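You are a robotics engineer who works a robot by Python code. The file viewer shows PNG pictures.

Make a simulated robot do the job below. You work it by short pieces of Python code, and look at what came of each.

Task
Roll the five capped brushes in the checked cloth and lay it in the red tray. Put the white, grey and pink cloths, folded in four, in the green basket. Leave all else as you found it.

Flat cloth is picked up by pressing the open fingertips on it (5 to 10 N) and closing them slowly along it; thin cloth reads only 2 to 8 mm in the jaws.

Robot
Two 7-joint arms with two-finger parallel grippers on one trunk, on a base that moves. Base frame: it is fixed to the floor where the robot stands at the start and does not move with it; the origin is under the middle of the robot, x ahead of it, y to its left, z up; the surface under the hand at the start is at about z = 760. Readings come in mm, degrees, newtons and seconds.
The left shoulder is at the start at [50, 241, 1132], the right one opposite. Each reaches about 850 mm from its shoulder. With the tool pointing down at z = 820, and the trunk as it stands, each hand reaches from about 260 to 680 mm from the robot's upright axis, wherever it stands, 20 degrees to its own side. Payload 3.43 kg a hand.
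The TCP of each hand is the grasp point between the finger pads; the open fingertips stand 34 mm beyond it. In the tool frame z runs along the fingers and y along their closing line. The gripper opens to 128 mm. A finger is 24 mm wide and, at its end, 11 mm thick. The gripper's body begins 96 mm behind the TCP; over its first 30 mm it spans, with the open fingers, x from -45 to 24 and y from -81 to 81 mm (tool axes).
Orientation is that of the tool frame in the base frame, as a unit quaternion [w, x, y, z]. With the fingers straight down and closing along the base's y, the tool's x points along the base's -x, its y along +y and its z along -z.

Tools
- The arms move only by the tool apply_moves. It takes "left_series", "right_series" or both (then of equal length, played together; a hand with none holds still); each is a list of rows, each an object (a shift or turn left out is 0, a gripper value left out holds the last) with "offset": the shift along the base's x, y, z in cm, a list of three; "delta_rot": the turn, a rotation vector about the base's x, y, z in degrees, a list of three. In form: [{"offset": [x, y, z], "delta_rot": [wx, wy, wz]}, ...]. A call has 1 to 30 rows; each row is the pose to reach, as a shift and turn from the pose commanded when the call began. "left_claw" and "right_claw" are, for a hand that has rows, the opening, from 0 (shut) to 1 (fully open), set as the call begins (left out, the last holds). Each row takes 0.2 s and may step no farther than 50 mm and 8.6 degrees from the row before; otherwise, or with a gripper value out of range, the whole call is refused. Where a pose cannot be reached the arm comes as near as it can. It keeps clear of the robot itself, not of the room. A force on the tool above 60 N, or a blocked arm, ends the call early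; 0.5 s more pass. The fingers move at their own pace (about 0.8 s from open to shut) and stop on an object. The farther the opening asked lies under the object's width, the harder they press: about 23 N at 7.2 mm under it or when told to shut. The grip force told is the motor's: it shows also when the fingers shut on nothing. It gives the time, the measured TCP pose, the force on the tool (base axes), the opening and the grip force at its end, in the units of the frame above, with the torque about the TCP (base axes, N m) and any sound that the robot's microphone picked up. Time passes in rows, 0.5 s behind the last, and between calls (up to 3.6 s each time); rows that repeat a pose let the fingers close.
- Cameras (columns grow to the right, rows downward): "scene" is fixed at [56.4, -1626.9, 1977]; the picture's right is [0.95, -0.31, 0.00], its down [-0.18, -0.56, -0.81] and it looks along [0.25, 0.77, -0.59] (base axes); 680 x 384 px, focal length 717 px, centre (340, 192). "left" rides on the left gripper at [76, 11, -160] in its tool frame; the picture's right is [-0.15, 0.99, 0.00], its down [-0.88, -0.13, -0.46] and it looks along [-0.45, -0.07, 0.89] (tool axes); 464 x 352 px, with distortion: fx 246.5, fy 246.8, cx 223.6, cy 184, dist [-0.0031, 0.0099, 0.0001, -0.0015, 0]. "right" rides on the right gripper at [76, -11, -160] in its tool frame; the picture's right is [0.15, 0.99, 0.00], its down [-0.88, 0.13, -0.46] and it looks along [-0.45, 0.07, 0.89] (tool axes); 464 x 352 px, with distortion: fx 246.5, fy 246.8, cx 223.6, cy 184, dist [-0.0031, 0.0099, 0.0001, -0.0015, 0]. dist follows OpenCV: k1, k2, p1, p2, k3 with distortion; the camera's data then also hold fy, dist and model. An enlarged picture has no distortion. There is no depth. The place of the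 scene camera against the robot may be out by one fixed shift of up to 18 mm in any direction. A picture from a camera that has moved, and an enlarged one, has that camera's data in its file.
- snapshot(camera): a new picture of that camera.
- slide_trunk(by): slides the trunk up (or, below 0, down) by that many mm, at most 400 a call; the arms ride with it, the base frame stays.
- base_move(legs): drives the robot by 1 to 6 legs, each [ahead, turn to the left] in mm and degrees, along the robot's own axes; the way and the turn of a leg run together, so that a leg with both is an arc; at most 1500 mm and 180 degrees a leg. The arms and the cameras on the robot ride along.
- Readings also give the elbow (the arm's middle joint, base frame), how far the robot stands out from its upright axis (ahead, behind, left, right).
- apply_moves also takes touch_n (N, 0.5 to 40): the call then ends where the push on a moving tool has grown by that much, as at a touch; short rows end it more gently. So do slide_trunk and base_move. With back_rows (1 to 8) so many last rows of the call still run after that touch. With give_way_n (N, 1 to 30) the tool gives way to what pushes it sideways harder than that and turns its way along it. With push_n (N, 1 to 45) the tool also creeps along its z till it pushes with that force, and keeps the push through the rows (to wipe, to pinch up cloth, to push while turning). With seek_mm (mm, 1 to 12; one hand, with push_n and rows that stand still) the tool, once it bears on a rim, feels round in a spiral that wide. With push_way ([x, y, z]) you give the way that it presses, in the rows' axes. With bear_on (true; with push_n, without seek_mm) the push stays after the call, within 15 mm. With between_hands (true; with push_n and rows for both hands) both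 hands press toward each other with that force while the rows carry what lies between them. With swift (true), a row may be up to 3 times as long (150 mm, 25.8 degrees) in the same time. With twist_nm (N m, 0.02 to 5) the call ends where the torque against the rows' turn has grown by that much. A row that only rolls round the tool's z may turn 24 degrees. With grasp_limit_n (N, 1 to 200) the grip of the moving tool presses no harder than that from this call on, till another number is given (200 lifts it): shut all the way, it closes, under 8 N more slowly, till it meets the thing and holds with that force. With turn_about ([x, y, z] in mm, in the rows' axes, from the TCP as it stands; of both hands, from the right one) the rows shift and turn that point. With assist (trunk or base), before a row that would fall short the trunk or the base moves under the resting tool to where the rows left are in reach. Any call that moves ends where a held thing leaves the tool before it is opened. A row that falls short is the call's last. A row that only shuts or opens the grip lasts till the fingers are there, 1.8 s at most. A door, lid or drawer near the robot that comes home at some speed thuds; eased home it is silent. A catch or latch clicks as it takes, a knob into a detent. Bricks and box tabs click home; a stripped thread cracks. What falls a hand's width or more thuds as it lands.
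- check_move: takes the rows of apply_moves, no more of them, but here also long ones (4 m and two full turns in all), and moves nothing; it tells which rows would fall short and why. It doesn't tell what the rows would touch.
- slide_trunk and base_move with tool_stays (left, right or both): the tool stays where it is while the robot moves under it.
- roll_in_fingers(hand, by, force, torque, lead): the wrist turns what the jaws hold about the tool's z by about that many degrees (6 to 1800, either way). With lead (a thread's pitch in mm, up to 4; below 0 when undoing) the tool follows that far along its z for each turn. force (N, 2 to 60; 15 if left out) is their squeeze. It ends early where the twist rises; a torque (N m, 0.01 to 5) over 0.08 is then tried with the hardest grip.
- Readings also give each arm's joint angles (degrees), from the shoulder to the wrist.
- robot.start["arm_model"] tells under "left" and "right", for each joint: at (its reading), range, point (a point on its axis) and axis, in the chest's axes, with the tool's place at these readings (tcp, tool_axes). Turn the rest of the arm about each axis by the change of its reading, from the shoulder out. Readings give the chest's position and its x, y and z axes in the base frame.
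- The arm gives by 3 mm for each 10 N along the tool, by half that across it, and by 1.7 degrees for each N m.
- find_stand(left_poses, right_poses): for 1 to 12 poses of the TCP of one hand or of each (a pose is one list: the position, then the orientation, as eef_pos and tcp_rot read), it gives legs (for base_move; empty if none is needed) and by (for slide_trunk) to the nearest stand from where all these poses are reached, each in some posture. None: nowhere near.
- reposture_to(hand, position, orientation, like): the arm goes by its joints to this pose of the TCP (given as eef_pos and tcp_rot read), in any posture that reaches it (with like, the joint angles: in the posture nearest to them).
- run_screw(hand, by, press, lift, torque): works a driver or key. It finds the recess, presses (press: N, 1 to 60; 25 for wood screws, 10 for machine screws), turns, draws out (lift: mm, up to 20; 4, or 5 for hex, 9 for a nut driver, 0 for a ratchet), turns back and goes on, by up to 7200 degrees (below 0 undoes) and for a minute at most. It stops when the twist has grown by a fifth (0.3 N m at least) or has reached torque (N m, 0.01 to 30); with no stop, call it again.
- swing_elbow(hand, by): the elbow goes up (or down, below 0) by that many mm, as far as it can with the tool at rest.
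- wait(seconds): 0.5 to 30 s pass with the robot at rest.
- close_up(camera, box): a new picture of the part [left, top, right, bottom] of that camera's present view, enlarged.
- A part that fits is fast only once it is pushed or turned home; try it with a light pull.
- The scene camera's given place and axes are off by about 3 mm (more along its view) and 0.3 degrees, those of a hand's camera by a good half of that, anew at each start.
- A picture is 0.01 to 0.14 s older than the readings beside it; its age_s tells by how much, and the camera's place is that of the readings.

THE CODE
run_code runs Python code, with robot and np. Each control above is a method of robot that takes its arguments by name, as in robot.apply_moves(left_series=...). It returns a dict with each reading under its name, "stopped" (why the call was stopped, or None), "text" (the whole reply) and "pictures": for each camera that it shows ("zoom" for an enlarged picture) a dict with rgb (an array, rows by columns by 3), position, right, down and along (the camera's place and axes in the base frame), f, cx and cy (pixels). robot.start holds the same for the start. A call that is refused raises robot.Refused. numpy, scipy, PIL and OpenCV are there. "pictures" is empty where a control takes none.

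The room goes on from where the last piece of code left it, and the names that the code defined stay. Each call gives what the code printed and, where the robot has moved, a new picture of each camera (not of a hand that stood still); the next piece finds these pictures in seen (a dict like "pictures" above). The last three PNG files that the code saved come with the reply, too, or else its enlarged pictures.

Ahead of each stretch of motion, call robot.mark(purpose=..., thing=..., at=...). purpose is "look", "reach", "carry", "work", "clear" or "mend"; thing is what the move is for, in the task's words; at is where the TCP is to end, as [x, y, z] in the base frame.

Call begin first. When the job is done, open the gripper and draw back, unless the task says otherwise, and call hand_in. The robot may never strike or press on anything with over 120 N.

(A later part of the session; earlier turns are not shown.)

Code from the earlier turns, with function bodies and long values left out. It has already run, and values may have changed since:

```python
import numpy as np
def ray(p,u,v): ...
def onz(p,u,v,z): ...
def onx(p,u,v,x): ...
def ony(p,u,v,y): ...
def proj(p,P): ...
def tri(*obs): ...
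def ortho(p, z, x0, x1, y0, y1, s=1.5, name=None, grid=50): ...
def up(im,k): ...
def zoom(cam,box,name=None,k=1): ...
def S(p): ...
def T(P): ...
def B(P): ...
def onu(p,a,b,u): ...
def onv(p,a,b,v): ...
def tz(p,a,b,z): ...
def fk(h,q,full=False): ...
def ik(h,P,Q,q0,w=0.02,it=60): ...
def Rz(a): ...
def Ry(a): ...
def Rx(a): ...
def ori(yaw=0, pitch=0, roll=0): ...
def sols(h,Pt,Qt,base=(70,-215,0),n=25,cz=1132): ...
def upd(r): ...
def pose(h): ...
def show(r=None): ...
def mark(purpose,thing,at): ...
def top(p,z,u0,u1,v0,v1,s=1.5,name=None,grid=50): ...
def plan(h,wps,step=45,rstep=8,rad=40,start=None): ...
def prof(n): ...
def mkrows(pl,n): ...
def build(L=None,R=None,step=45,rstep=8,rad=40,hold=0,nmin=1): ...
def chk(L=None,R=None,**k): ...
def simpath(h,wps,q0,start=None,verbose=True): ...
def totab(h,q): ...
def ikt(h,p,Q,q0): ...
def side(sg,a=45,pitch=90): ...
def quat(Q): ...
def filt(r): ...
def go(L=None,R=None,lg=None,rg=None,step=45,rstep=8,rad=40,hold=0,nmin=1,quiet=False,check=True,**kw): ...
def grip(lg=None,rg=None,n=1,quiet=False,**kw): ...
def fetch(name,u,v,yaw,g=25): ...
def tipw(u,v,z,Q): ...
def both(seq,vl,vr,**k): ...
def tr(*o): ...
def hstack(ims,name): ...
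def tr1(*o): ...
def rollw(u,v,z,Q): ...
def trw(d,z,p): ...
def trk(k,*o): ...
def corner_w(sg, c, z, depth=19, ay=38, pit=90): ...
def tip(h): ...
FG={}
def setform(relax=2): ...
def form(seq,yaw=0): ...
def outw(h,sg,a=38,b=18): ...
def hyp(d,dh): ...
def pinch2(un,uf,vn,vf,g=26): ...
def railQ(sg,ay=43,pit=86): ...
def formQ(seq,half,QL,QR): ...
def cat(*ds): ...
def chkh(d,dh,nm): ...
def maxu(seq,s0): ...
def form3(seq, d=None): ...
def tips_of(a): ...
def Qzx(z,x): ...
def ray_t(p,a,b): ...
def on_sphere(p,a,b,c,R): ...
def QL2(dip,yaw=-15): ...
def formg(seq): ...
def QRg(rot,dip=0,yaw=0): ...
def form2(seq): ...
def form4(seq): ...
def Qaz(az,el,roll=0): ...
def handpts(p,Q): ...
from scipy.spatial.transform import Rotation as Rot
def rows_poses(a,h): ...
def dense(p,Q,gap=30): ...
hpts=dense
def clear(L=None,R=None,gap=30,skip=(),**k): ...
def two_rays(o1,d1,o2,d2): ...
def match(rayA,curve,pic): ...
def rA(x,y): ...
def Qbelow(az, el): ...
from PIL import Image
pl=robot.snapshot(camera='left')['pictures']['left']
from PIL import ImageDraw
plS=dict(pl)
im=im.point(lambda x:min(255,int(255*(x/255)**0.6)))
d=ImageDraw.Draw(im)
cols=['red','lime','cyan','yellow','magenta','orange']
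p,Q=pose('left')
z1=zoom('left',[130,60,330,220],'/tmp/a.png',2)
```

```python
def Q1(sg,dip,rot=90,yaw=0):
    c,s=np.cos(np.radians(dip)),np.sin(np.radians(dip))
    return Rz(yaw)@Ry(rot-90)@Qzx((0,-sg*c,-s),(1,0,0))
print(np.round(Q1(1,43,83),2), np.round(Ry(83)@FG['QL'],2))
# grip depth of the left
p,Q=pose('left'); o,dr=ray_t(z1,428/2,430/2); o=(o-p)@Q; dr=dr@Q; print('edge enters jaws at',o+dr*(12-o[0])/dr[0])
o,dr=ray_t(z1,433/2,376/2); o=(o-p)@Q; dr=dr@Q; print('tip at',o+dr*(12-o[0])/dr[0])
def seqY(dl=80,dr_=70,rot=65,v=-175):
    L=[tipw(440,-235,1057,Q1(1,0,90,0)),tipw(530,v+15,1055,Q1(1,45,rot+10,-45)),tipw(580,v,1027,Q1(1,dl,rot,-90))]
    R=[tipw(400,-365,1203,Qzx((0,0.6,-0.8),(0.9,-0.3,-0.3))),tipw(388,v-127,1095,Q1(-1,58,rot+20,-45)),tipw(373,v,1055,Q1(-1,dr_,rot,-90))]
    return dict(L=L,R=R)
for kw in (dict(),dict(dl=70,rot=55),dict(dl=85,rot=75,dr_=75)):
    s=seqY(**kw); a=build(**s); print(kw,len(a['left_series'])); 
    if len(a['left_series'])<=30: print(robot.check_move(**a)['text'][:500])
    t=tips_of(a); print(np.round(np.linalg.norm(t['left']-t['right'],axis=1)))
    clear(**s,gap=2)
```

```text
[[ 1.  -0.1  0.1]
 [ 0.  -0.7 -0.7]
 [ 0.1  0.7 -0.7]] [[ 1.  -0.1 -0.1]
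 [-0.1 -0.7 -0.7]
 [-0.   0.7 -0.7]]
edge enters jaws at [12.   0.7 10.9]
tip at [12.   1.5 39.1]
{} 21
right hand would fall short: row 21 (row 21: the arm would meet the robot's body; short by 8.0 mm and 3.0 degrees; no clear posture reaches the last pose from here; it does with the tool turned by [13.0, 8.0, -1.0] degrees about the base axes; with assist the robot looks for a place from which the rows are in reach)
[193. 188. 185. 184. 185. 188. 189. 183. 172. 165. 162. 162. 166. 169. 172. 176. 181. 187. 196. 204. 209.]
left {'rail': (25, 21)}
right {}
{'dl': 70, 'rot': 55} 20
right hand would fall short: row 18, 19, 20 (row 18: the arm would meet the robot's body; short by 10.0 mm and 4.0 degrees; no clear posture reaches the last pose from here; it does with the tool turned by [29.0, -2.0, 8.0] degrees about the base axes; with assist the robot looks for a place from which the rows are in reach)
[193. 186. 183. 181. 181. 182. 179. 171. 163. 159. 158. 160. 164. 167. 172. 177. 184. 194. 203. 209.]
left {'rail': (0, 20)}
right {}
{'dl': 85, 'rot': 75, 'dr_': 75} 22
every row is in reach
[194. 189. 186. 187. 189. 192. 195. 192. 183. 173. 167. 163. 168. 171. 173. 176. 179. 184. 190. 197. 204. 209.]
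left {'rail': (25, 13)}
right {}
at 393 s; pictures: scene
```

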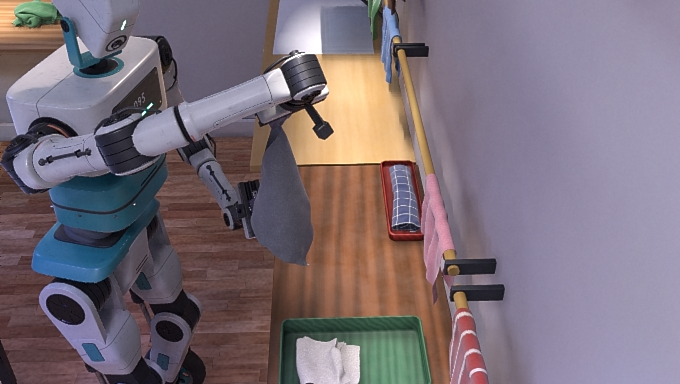

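```python
def quick(L=None,R=None):
    a={}
    for h,W in(('left',L),('right',R)):
        if W is None: continue
        p,Q=pose(h); a[h+'_series']=[{'offset':(B(w[0]-p)/10).tolist(),'delta_rot':B(np.degrees(Rot.from_matrix(w[1]@Q.T).as_rotvec())).tolist()} for w in W]
    return robot.check_move(**a)['text']
def formY(seq,sp=202,uR=373,dl=80,dr_=75):
    # (v of right tips, z of right tips, rot, left dv, left dz)
    return dict(L=[tipw(uR+sp,v+dv,z+dz,Q1(1,dl,rot,-90)) for v,z,rot,dv,dz in seq],R=[tipw(uR,v,z,Q1(-1,dr_,rot,-90)) for v,z,rot,dv,dz in seq])
for v0 in(-190,-220,-245):
  for rot in (70,85):
    s=seqY(dl=80,dr_=75,rot=rot,v=v0+10)
    f=formY([(v0+10,1010,rot,0,-28),(v0-60,960,rot,0,-28),(v0-150,870,rot,0,-28),(v0-90,840,rot,-20,-15),(v0-12,776,85,-28,0)])
    print(v0,rot,quick(s['L'][:2]+f['L'],s['R'][:2]+f['R'])[:700])
```

```text
-190 70 left hand would fall short: row 5 (row 5: the arm is stretched; short by 3.0 mm and 0.0 degrees; another posture of the arm reaches the last pose; with assist the robot looks for a place from which the rows are in reach)
-190 85 left hand would fall short: row 5, 6, 7 (row 5: the arm is stretched; short by 72.0 mm and 0.0 degrees; another posture of the arm reaches the last pose; with assist the robot looks for a place from which the rows are in reach)
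-220 70 left hand would fall short: row 5, 6, 7 (row 5: joint 4 at its end (1 is at the shoulder); short by 33.0 mm and 0.0 degrees; the last pose is in reach with the trunk moved by -50.0 mm; with assist the robot looks for a place from which the rows are in reach)
-220 85 left hand would fall short: row 5, 6, 7 (row 5: joint 4 at its end (1 is at the shoulder); short by 107.0 mm and 0.0 degrees; the last pose is in reach with the trunk moved by -50.0 mm; with assist the robot looks for a place from which the rows are in reach)
-245 70 left hand would fall short: row 5, 6, 7 (row 5: the arm is stretched; short by 61.0 mm and 0.0 degrees; the last pose is in reach with the trunk moved by -100.0 mm; with assist the robot looks for a place from which the rows are in reach)
-245 85 left hand would fall short: row 4, 5, 6, 7 (row 4: joint 4 at its end (1 is at the shoulder); short by 12.0 mm and 0.0 degrees; the last pose is in reach with the trunk moved by -100.0 mm; with assist the robot looks for a place from which the rows are in reach)
at 393 s; pictures: scene
```

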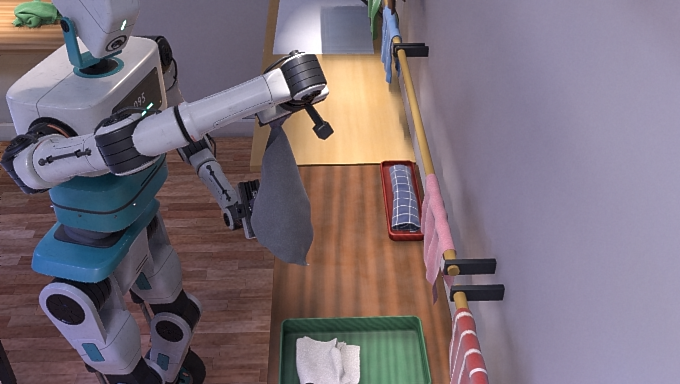

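```python
v0=-195
def seqY2(z=1090):
    L=[tipw(432,-232,1075,Q1(1,0,90,0)),tipw(505,v0+30,z-15,Q1(1,50,80,-45)),tipw(574,v0+5,z-28,Q1(1,84,72,-90))]
    R=[tipw(395,-365,1210,Qzx((0,0.6,-0.8),(0.9,-0.3,-0.3))),tipw(372,v0-112,z+35,Q1(-1,62,90,-45)),tipw(373,v0+5,z,Q1(-1,75,72,-90))]
    return dict(L=L,R=R)
s=seqY2(); a=build(**s); print(len(a['left_series']),robot.check_move(**a)['text'][:400])
t=tips_of(a); dd=np.linalg.norm(t['left']-t['right'],axis=1); print(np.round(dd)); clear(**s,gap=2)
# hand-to-hand clearance
from scipy.spatial.distance import cdist
def hh(a,gl=2,gr=2):
    return [round(cdist(hpts(*l,gl),hpts(*r_,gr)).min()) for l,r_ in zip(rows_poses(a,'left'),rows_poses(a,'right'))]
print(hh(a))
```

```text
22 every row is in reach
[193. 186. 182. 180. 181. 183. 186. 184. 179. 172. 167. 164. 164. 166. 167. 169. 171. 175. 181. 189. 198. 203.]
left {}
right {}
[176, 170, 167, 168, 169, 171, 172, 171, 165, 156, 150, 145, 143, 144, 144, 138, 125, 113, 105, 98, 94, 93]
at 393 s; pictures: scene
```

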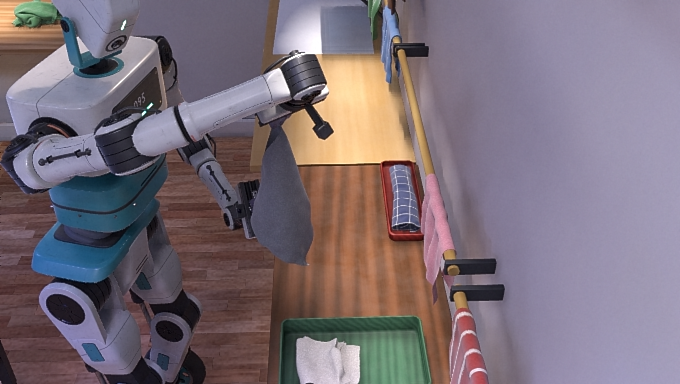

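```python
mark('carry','grey cloth',s['R'][-1][0])
go(**s,step=40,rstep=7)
z2=zoom('scene',[225,90,405,270],'/tmp/b.png',1)
```

```text
t 399.0 stopped: None
left [ 576.6 -179.7 1095.1] z [-0.1, -0.31, -0.94] x [-0.0, -0.95, 0.32] gap 1.9 grip 23.1 F [-2.9  0.6  0.9] q [104, 31, -96, 66, -64, 86, -40]
right [ 364.2 -179.8 1120.8] z [0.26, -0.3, -0.92] x [0.0, -0.95, 0.31] gap 1.9 grip 23.1 F [ 2.2 -1.1  1.5] q [127, -13, -99, 87, -71, 91, 167]
at 399 s; pictures: scene, right, left, b.png
```

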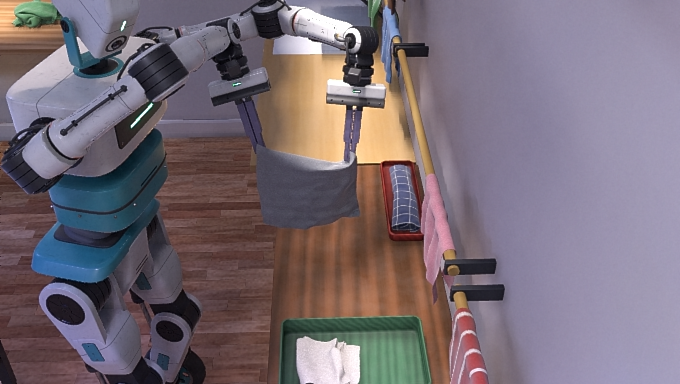

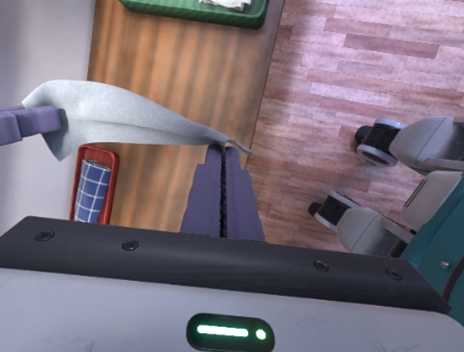

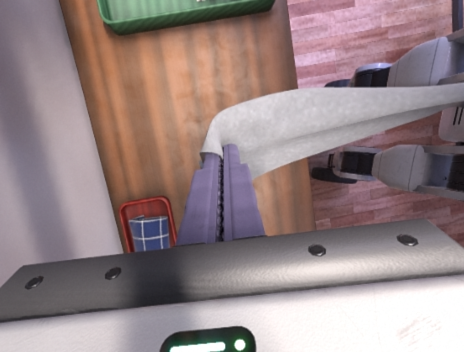

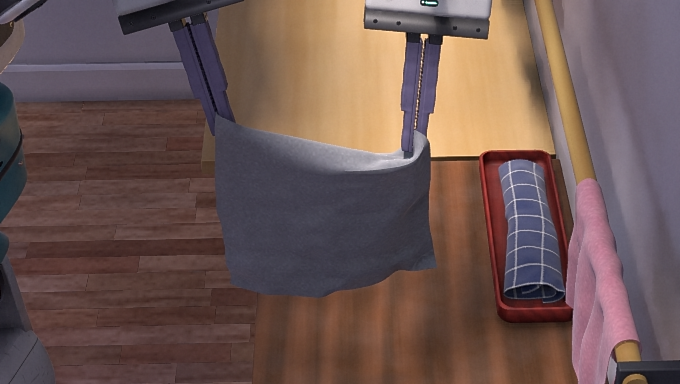

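```python
zs=zoom('scene',[245,135,375,240],'/tmp/a.png',2)
zr=zoom('right',[0,50,270,200],'/tmp/b.png',2)
zl=zoom('left',[180,60,464,220],'/tmp/c.png',2)
print(robot.start['arm_model']['right'].keys() if isinstance(robot.start['arm_model']['right'],dict) else type(robot.start['arm_model']['right']))
print([j['range'] for j in robot.start['arm_model']['right']['joints']] if 'joints' in robot.start['arm_model']['right'] else robot.start['arm_model']['right'])
```

```text
dict_keys(['at', 'range', 'point', 'axis', 'slides', 'tcp', 'tool_axes'])
{'at': [19.18, 135.37, 11.33, 99.07, -38.29, 110.02, -164.68], 'range': [[-66.0, 170.0], [-23.0, 147.0], [-147.0, 147.0], [2.0, 144.0], [-164.0, 164.0], [-115.0, 115.0], [-172.0, 172.0]], 'point': [[50.0, -176.8, 0.0], [50.0, -241.2, 0.0], [28.3, -306.5, 62.5], [-4.9, -456.1, 217.4], [80.3, -445.7, 264.8], [265.3, -395.0, 334.4], [265.1, -394.7, 279.4]], 'axis': [[0.0, -1.0, 0.0], [-0.9445, 0.0, -0.3286], [-0.2338, -0.7026, 0.6721], [-0.4118, 0.6978, 0.5861], [0.9066, 0.2488, 0.3409], [-0.2662, 0.9639, 0.0046], [-0.0027, 0.004, -1.0]], 'slides': [False, False, False, False, False, False, False], 'tcp': [264.6, -394.0, 98.4], 'tool_axes': [[-1.0, -0.0022, 0.0027], [-0.0022, 1.0, 0.004], [-0.0027, 0.004, -1.0]]}
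at 400 s; pictures: a.png, b.png, c.png
```

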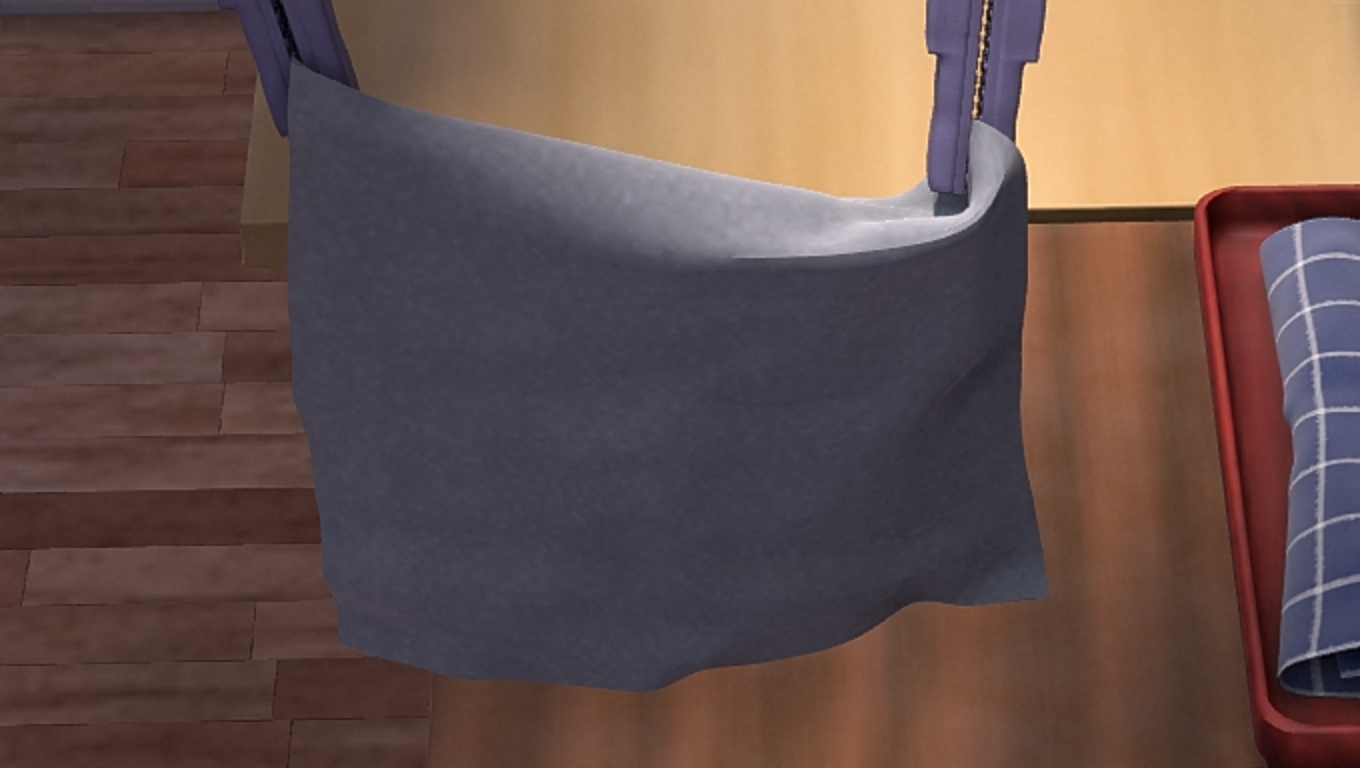

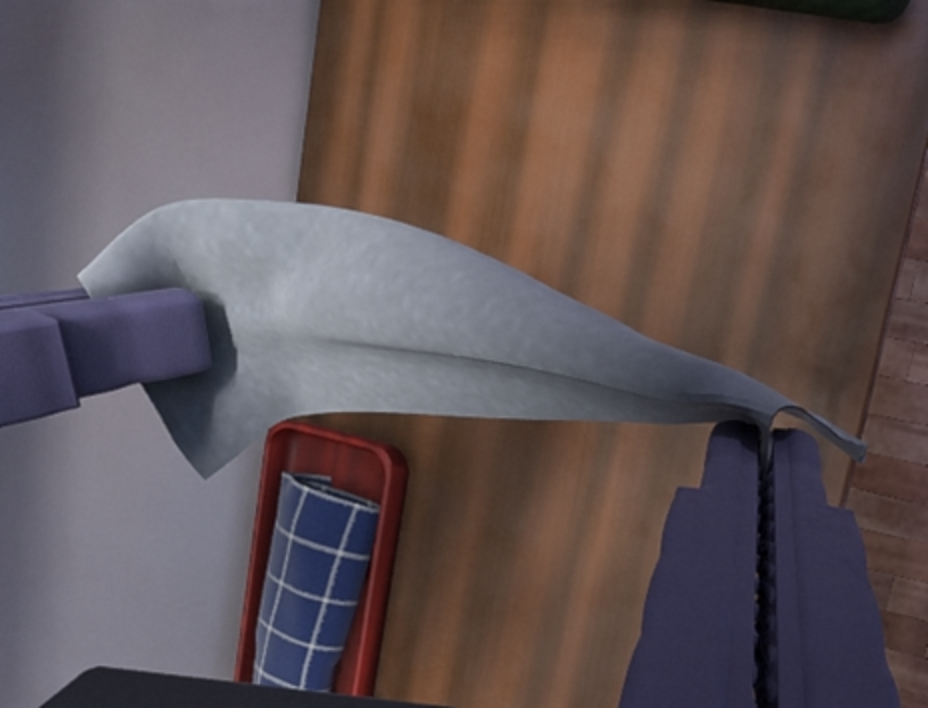

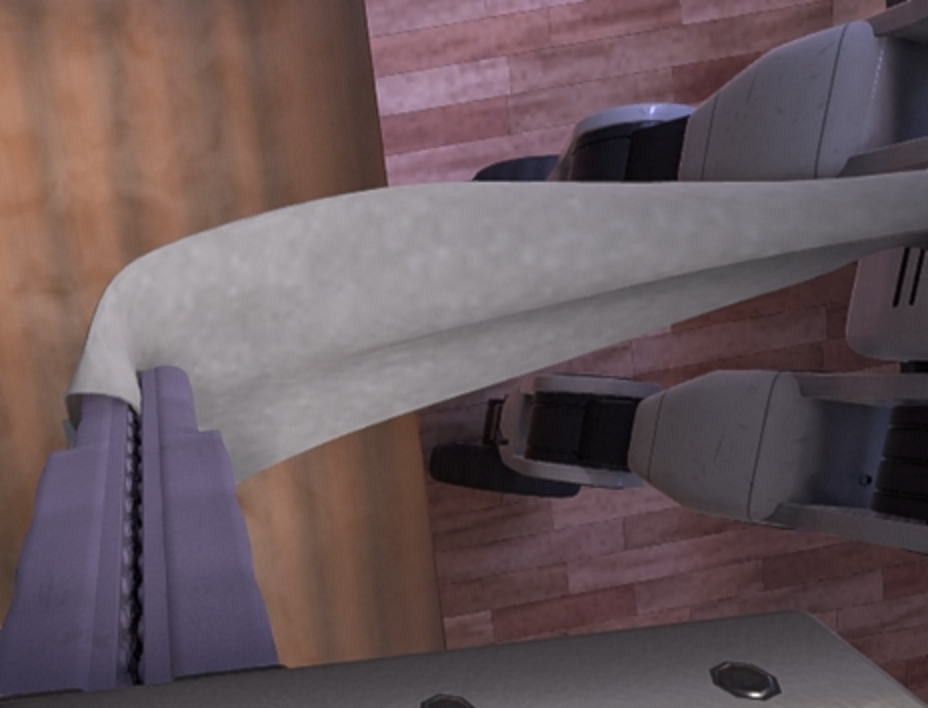

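```python
print('near bottom',tr((S(zs),338,640),(zr,865,460)))
print('far bottom',tr((S(zs),1047,597),(zl,65,422)))
for a,b in((338,640),(480,678),(645,691),(820,648),(915,601),(1047,597)): print(a,[np.round(onv(S(zs),a/2,b/2,v)) .tolist() for v in(-190,-210,-230)])
p,Q=pose('left')
for a,b in((207,479),(147,387),(80,275),(90,296),(290,415)):
    o,dr=ray_t(zr,a/2,b/2); o=(o-p)@Q; dr=dr@Q; print((a,b),'on jaw plane',np.round(o+dr*(0-o[1])/dr[1],1))
print(tip('left'),tip('right'))
```

```text
near bottom (array([ 366.6, -192.7,  888.9]), [1.8, 1.8])
far bottom (array([ 601.7, -186.1,  895. ]), [0.6, 0.6])
338 [[364.0, -190.0, 886.0], [367.0, -210.0, 902.0], [369.0, -230.0, 918.0]]
480 [[411.0, -190.0, 869.0], [412.0, -210.0, 885.0], [414.0, -230.0, 901.0]]
645 [[466.0, -190.0, 862.0], [467.0, -210.0, 878.0], [467.0, -230.0, 894.0]]
820 [[525.0, -190.0, 878.0], [525.0, -210.0, 894.0], [524.0, -230.0, 910.0]]
915 [[557.0, -190.0, 898.0], [556.0, -210.0, 913.0], [555.0, -230.0, 929.0]]
1047 [[601.0, -190.0, 898.0], [599.0, -210.0, 914.0], [598.0, -230.0, 930.0]]
(207, 479) on jaw plane [-54.8   0.   34.6]
(147, 387) on jaw plane [-18.9   0.   20.3]
(80, 275) on jaw plane [16.2  0.   7.8]
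(90, 296) on jaw plane [10.3  0.   9.3]
(290, 415) on jaw plane [-41.    0.   70.7]
[ 573.1 -190.4 1063. ] [ 373.1 -189.9 1089.6]
at 400 s; pictures: none, as the robot has not moved
```

```python
mark('work','grey cloth',pose('right')[0]-np.array([0,0,95]))
r=upd(robot.slide_trunk(by=-95)); show(r)
f=formY([(-215,962,70,0,-36),(-262,932,68,0,-36),(-315,893,66,0,-36),(-352,858,64,0,-34)],sp=200,uR=367,dl=84,dr_=75)
g2=formY([(-310,838,68,-15,-22),(-260,805,75,-32,-8),(-235,778,82,-40,0)],sp=204,uR=367,dl=80,dr_=70)
print(quick(f['L']+g2['L'],f['R']+g2['R']))
a=build(**f,step=35); print(len(a['left_series']),hh(a)); clear(**f,gap=2)
```

```text
t 401.6 stopped: None
left [ 576.7 -179.8 1000.1] z [-0.1, -0.31, -0.94] x [-0.0, -0.95, 0.32] gap 1.9 grip 23.0 F [-3.8  0.5  0.9] q [104, 31, -97, 66, -63, 85, -41]
right [ 364.3 -179.8 1026.6] z [0.26, -0.29, -0.92] x [-0.0, -0.95, 0.3] gap 1.9 grip 23.1 F [1.8 0.1 2.4] q [127, -13, -98, 87, -71, 91, 168]
right hand would fall short: row 5, 6, 7 (row 5: the arm would meet the robot's body; short by 40.0 mm and 6.0 degrees; another posture of the arm reaches the last pose; with assist the robot looks for a place from which the rows are in reach)
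8 [93, 93, 93, 94, 94, 94, 94, 94]
left {}
right {}
at 402 s; pictures: scene, right, left
```

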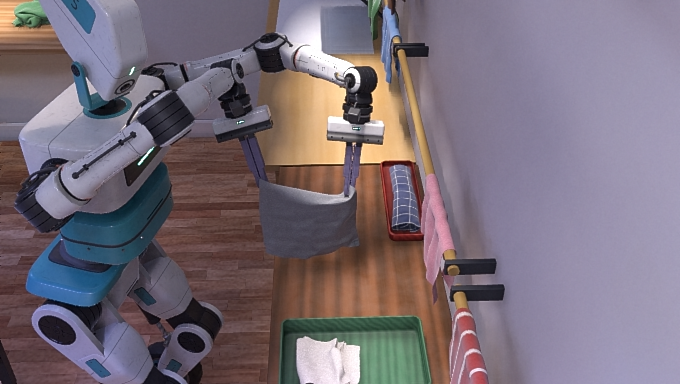

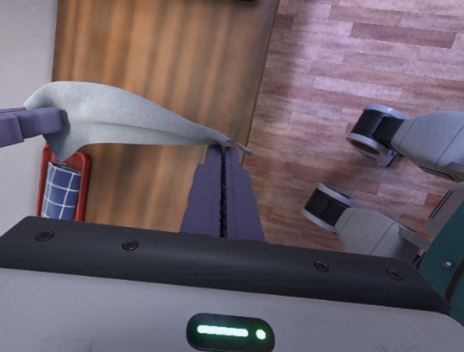

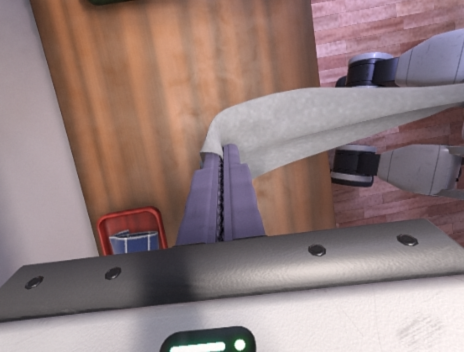

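```python
seqA=[(-215,962,70,0,-36),(-262,932,68,0,-36),(-315,893,66,0,-36),(-352,858,64,0,-34)]
seqB=[(-310,838,68,-15,-22),(-260,805,75,-32,-8),(-235,778,82,-40,0)]
f=formY(seqA,sp=200,uR=367,dl=84,dr_=75); g2=formY(seqB,sp=204,uR=367,dl=80,dr_=70)
for dip,rot,yaw in((75,85,-90),(85,85,-90),(85,75,-90),(75,85,-75),(70,90,-75),(75,95,-90),(70,95,-80)):
    R=[tipw(367,v,z,Q1(-1,75+(dip-75)*k,70+(rot-70)*k,-90+(yaw+90)*k)) for (v,z,*_),k in zip(seqA+seqB,(0.2,0.5,0.8,1,1,1,1))]
    print(dip,rot,yaw,quick(f['L']+g2['L'],R)[:200])
```

```text
75 85 -90 every row is in reach
85 85 -90 every row is in reach
85 75 -90 every row is in reach
75 85 -75 every row is in reach
70 90 -75 every row is in reach
75 95 -90 every row is in reach
70 95 -80 every row is in reach
at 402 s; pictures: scene
```

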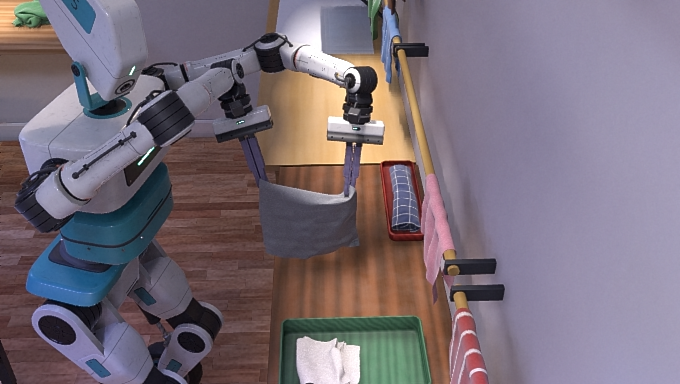

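```python
def formY2(seq,sp=200,uR=367,dl=84,dr_=75):
    # right tips v,z ; left rot ; right rot ; left dv, dz
    return dict(L=[tipw(uR+sp,v+dv,z+dz,Q1(1,dl,rl,-90)) for v,z,rl,rr,dv,dz in seq],R=[tipw(uR,v,z,Q1(-1,dr_,rr,-90)) for v,z,rl,rr,dv,dz in seq])
f=formY2([(-215,964,71,76,0,-35),(-262,936,69,81,0,-36),(-290,916,68,84,0,-36)])
mark('work','grey cloth',f['R'][-1][0])
go(**f,step=25)
zs=zoom('scene',[245,185,375,290],'/tmp/a.png',2)
```

```text
t 403.7 stopped: None
left [ 570.3 -278.2  910.4] z [-0.1, -0.37, -0.92] x [0.0, -0.93, 0.37] gap 1.9 grip 22.6 F [-2.9  0.2  1.6] q [94, 19, -97, 59, -66, 73, -38]
right [ 358.3 -286.8  947.8] z [0.26, -0.1, -0.96] x [0.0, -0.99, 0.11] gap 1.9 grip 23.0 F [ 1.9  1.  -0.5] q [119, 13, -107, 114, -84, 74, 172]
at 404 s; pictures: scene, right, left, a.png
```

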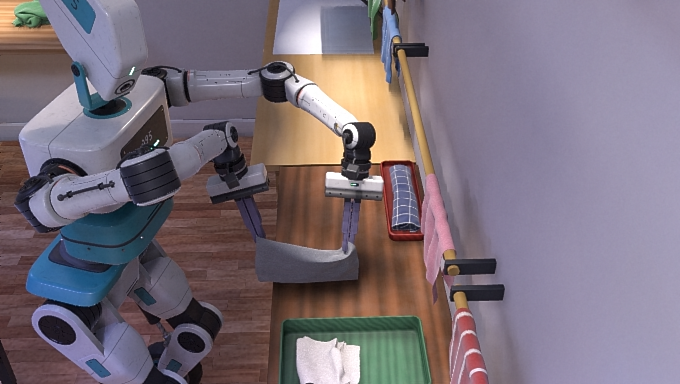

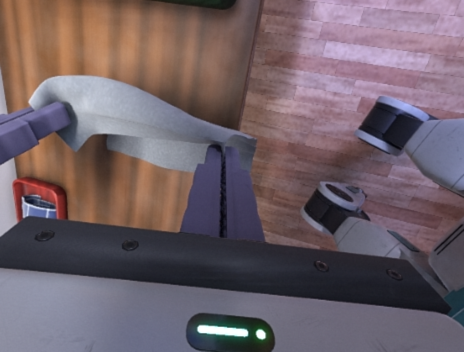

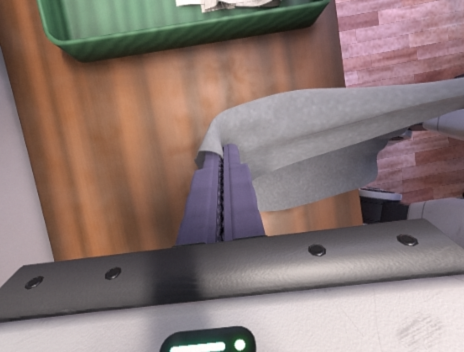

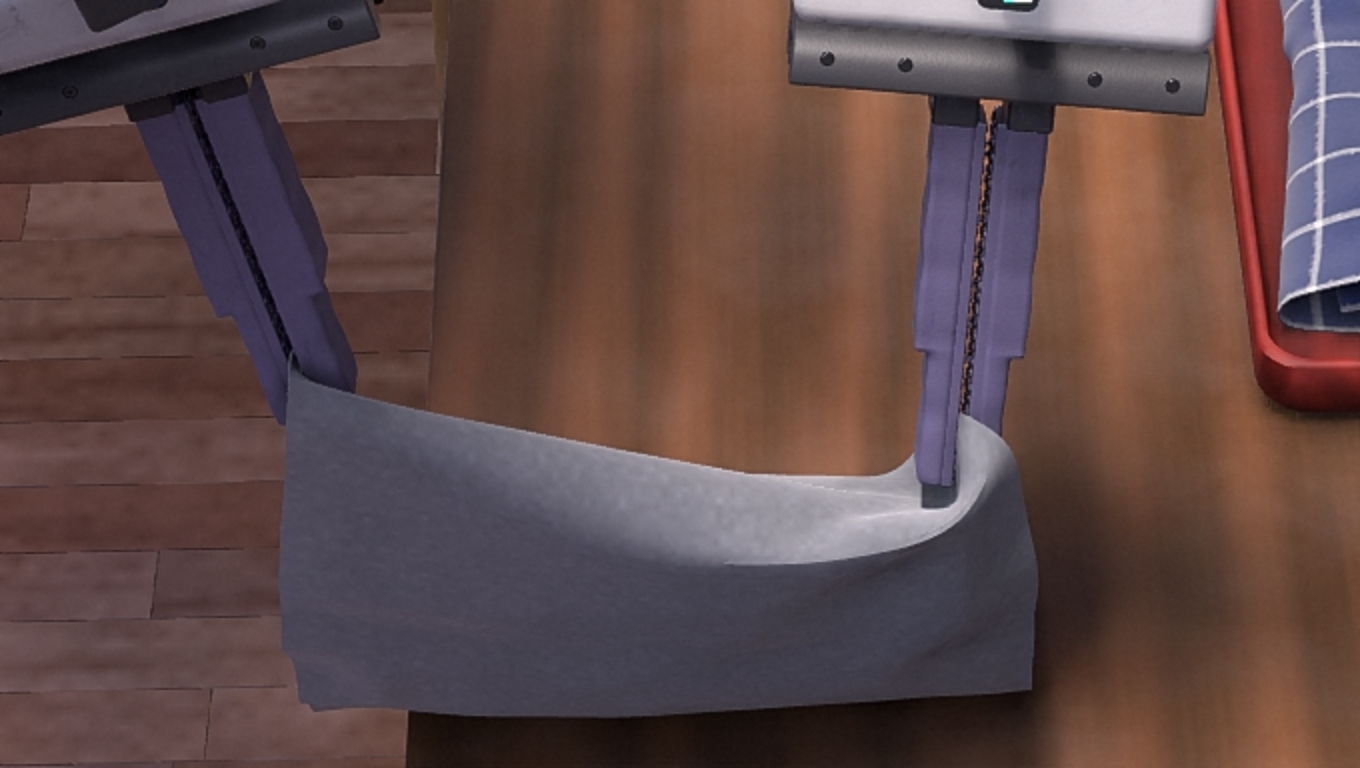

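```python
zr=zoom('right',[20,60,280,220],'/tmp/b.png',2)
zl=zoom('left',[180,70,440,250],'/tmp/c.png',2)
```

```text
at 404 s; pictures: b.png, c.png
```

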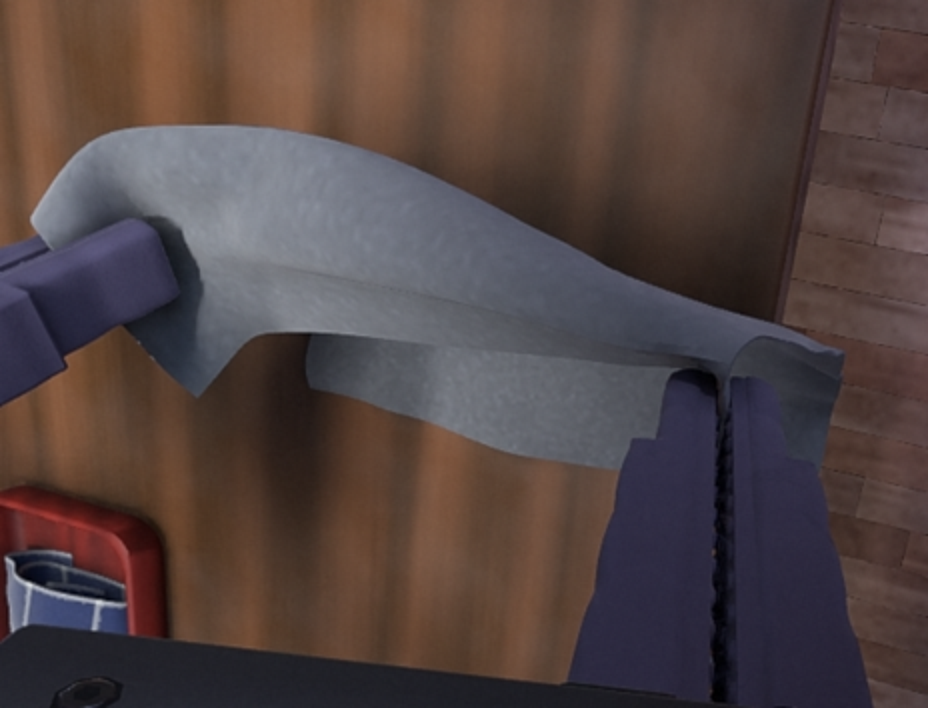

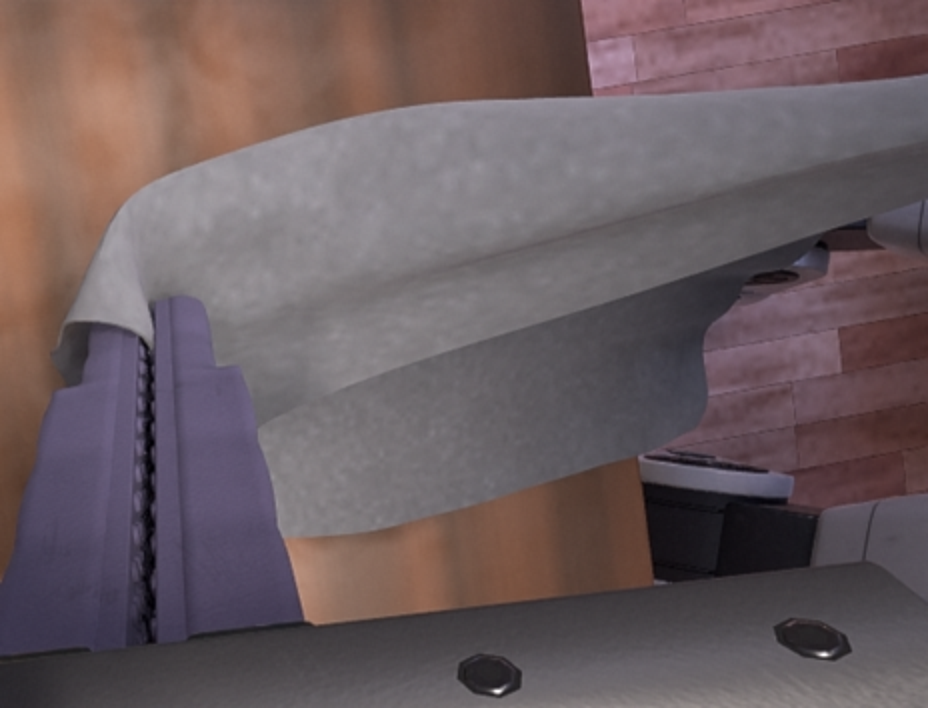

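```python
for a,b in((310,388),(420,420),(520,453),(618,468),(822,462)): print('r',np.round(tz(zr,a/2,b/2,762),1))
for a,b in((290,538),(380,531),(500,498),(640,455),(698,428),(706,340)): print('l',np.round(tz(zl,a/2,b/2,762),1),np.round(tz(zl,a/2,b/2,750),1))
for a,b in((305,708),(410,713),(700,714),(1032,688)): print('s',np.round(tz(S(zs),a/2,b/2,775),1))
p,Q=pose('left')
o,dr=ray_t(zr,198/2,396/2); o=(o-p)@Q; dr=dr@Q; print('free corner, tool frame:',[np.round(o+dr*(y-o[1])/dr[1],1) for y in(-15,0,15)], np.round(Q[:,1],2))
```

```text
r [ 596.3 -217.   762. ]
r [ 538.8 -215.2  762. ]
r [ 488.5 -211.7  762. ]
r [ 442.  -216.3  762. ]
r [ 355.4 -241.   762. ]
l [ 524. -214.  762.] [ 522.1 -211.3  750. ]
l [ 489.8 -210.6  762. ] [ 486.6 -207.7  750. ]
l [ 442.7 -215.1  762. ] [ 437.7 -212.3  750. ]
l [ 387.2 -222.   762. ] [ 380.2 -219.5  750. ]
l [ 363.7 -228.4  762. ] [ 355.9 -226.1  750. ]
l [ 356.8 -260.9  762. ] [ 348.7 -259.9  750. ]
s [ 351.2 -280.6  775. ]
s [ 386.1 -284.2  775. ]
s [ 482.2 -288.   775. ]
s [ 592.8 -279.4  775. ]
free corner, tool frame: [array([-66.2, -15. ,  43.2]), array([-55.2,   0. ,  33.3]), array([-44.2,  15. ,  23.3])] [-1.   0.   0.1]
at 404 s; pictures: none, as the robot has not moved
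```

```python
f=formY2([(-335,878,66,86,0,-35),(-376,840,64,88,2,-30),(-330,842,68,88,-8,-26),(-285,818,74,88,-22,-16),(-252,792,80,88,-30,-6)],sp=202,uR=368,dl=83,dr_=74)
a=build(**f,step=30,rad=15); print(len(a['left_series']),robot.check_move(**a)['text'][:300]); clear(**f,gap=2,step=30,rad=15)
```

```text
10 every row is in reach
left {'table': (22, 10)}
right {'table': (35, 10)}
at 404 s; pictures: scene
```

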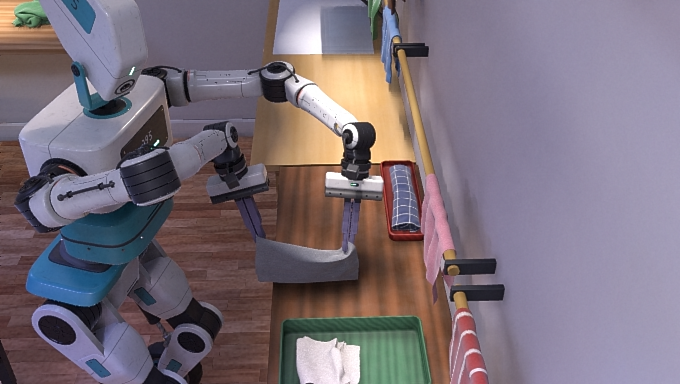

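```python
mark('work','grey cloth',f['R'][-1][0])
go(**f,step=20,rad=10)
zs=zoom('scene',[245,205,375,310],'/tmp/a.png',2)
zr=zoom('right',[0,40,290,240],'/tmp/b.png',2)
zl=zoom('left',[170,40,464,240],'/tmp/c.png',2)
```

```text
t 407.3 stopped: None
left [ 575.1 -274.8  819.4] z [-0.12, -0.18, -0.98] x [-0.01, -0.98, 0.18] gap 1.9 grip 22.4 F [-3.  -0.   0.6] q [88, 7, -104, 43, -69, 76, -43]
right [ 358.  -251.1  825.1] z [0.27, -0.03, -0.96] x [0.0, -1.0, 0.03] gap 1.9 grip 23.1 F [1.7 0.3 1. ] q [74, 12, -89, 112, -122, 93, 173]
at 408 s; pictures: scene, right, left, a.png, b.png, c.png
```

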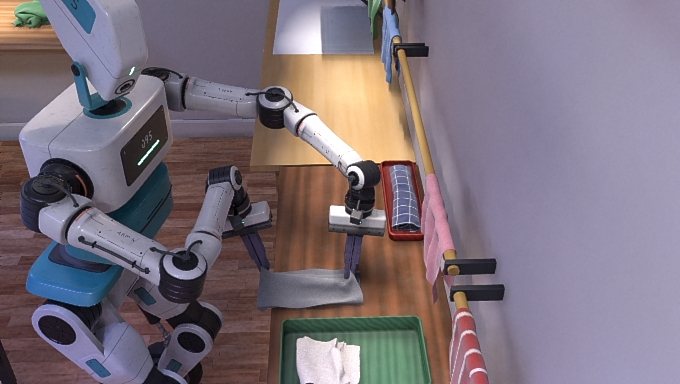

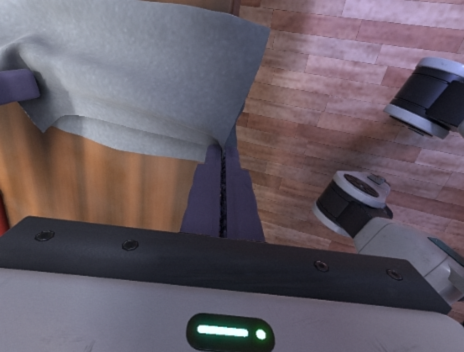

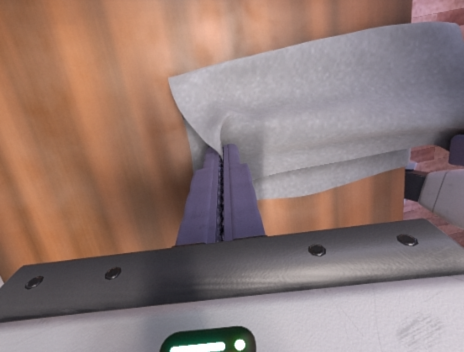

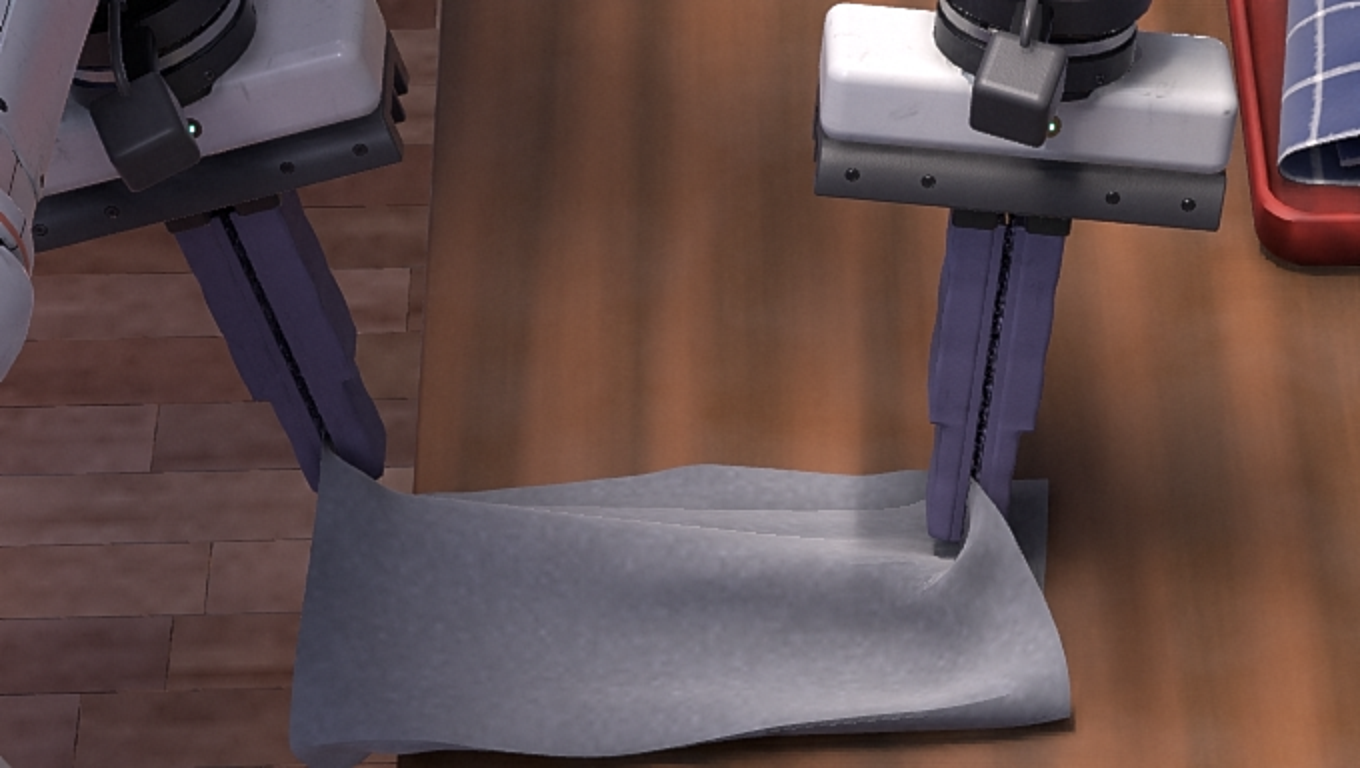

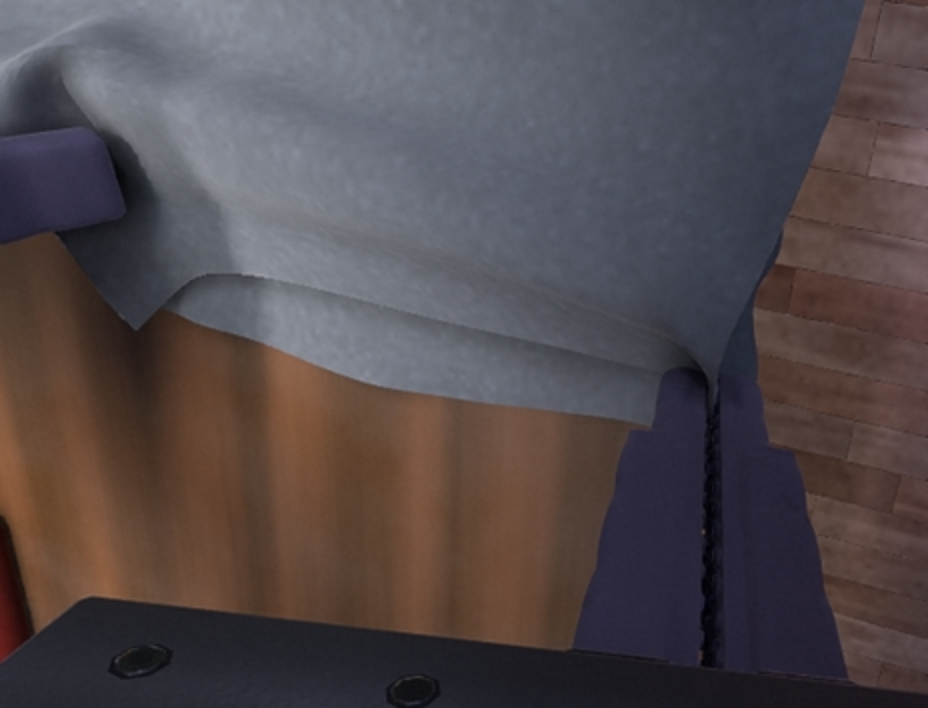

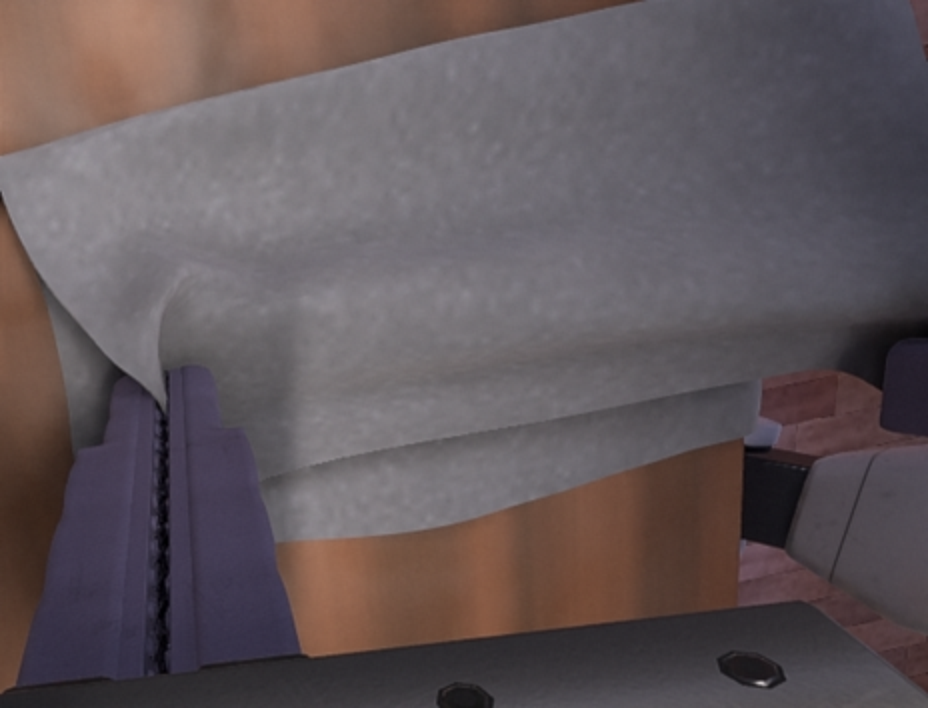

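```python
for a,b in((165,311),(270,345),(370,383),(500,406),(650,425)): print('r low',np.round(tz(zr,a/2,b/2,762),1))
for a,b in((280,542),(440,528),(600,478),(742,437),(757,425),(760,380)): print('l low',np.round(tz(zl,a/2,b/2,762),1))
for a,b in((1047,481),(900,471),(710,464),(560,484),(430,493)): print('s low',np.round(tz(S(zs),a/2,b/2,762),1))
print('fold far',tr((S(zs),1072,700),(zl,2,160)))
for a,b in((1072,716),(800,738),(600,755),(400,750),(300,760)): print('s fold',np.round(tz(S(zs),a/2,b/2,768),1))
for a,b in((265,478),(450,437),(600,409),(740,383),(840,371)): print('l top',np.round(tz(zl,a/2,b/2,778),1))
for a,b in((137,330),(210,274),(400,305),(550,348),(660,371)): print('r top',np.round(tz(zr,a/2,b/2,778),1),np.round(tz(zr,a/2,b/2,795),1))
print(tip('left'),tip('right'))
```

```text
r low [ 577.7 -228.8  762. ]
r low [ 534.  -226.2  762. ]
r low [ 494.3 -221.9  762. ]
r low [ 445.4 -225.7  762. ]
r low [ 393.8 -232.2  762. ]
l low [ 542.1 -229.4  762. ]
l low [ 490.4 -223.5  762. ]
l low [ 436.8 -229.8  762. ]
l low [ 389.1 -234.2  762. ]
l low [ 384.2 -237.2  762. ]
l low [ 383.9 -251.9  762. ]
s low [ 600.5 -235.5  762. ]
s low [ 550.5 -228.8  762. ]
s low [ 485.6 -223.   762. ]
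s low [ 434.4 -231.3  762. ]
s low [ 390.2 -234.2  762. ]
fold far (array([ 601.5, -350.7,  772. ]), [0.3, 0.3])
s fold [ 601.7 -353.9  768. ]
s fold [ 513.8 -360.7  768. ]
s fold [ 449.7 -366.   768. ]
s fold [ 385.7 -361.6  768. ]
s fold [ 353.9 -364.9  768. ]
l top [ 546.8 -255.8  778. ]
l top [ 491.9 -257.4  778. ]
l top [ 446.8 -257.2  778. ]
l top [ 404.1 -256.9  778. ]
l top [ 372.9 -254.7  778. ]
r top [ 572.5 -226.1  778. ] [ 552.2 -233.9  795. ]
r top [ 539.7 -251.5  778. ] [ 522.1 -257.1  795. ]
r top [ 471.1 -256.1  778. ] [ 459.1 -261.4  795. ]
r top [ 421.8 -254.1  778. ] [ 413.9 -259.5  795. ]
r top [ 388.1 -255.1  778. ] [ 382.9 -260.5  795. ]
[ 570.9 -280.9  786.2] [ 367.3 -252.2  792.4]
at 408 s; pictures: none, as the robot has not moved
```

```python
QLf=Q1(1,78,84,-90); QRf=Q1(-1,72,88,-90)
L=[tipw(574,-267,771,QLf)]; R=[tipw(368,-241,773,QRf)]
print(quick(L+[tipw(604,-267,781,QLf),tipw(610,-255,830,QLf)],R+[tipw(340,-241,781,QRf),tipw(335,-241,830,QRf)]))
clear(L,R,gap=13)
```

```text
left hand would fall short: row 2, 3 (row 2: the arm is stretched; short by 31.0 mm and 0.0 degrees; no clear posture reaches the last pose from here; it does with the base 100.0 mm ahead and 0.0 to the left; it does with the tool turned by [-8.0, -29.0, 3.0] degrees about the base axes; with assist the robot looks for a place from which the rows are in reach)
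left {'table': (6, 1)}
right {'table': (18, 1)}
at 408 s; pictures: scene
```

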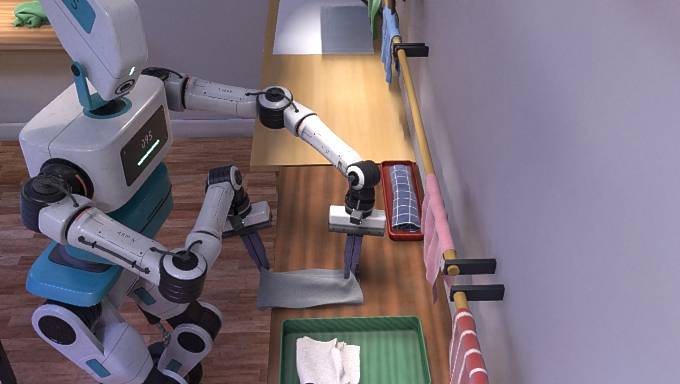

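```python
QLf=Q1(1,82,81,-90); QRf=Q1(-1,73,88,-90)
L=[tipw(574,-267,771,QLf)]; R=[tipw(368,-241,773,QRf)]
L2=[tipw(604,-267,778,Q1(1,94,80,-90)),tipw(606,-255,835,Q1(1,94,78,-90))]; R2=[tipw(340,-241,779,Q1(-1,80,88,-90)),tipw(338,-250,835,Q1(-1,82,88,-85))]
t=quick(L+L2,R+R2); print(t)
if 'every row' in t:
    mark('work','grey cloth',R[0][0]); go(L,R,step=12,quiet=True)
    mark('clear','grey cloth',R2[-1][0]); grip(13,13,n=2,quiet=True)
    go(L2,R2,step=20,rad=10)
    zs=zoom('scene',[245,215,375,320],'/tmp/a.png',2)
    zr=zoom('right',[0,20,290,240],'/tmp/b.png',2)
    zl=zoom('left',[170,40,464,240],'/tmp/c.png',2)
```

```text
every row is in reach
t 411.3 stopped: None
left [ 603.8 -248.1  868.9] z [0.07, -0.2, -0.98] x [0.0, -0.98, 0.2] gap 12.9 grip 0.1 F [-0.7 -0.7  0.1] q [95, 17, -106, 60, -75, 68, -34]
right [ 333.7 -250.   869.2] z [0.14, -0.02, -0.99] x [0.09, -1.0, 0.04] gap 12.9 grip 0.0 F [-1.3 -0.7  1.2] q [75, 11, -80, 112, -110, 102, 166]
at 411 s; pictures: scene, right, left, a.png, b.png, c.png
```

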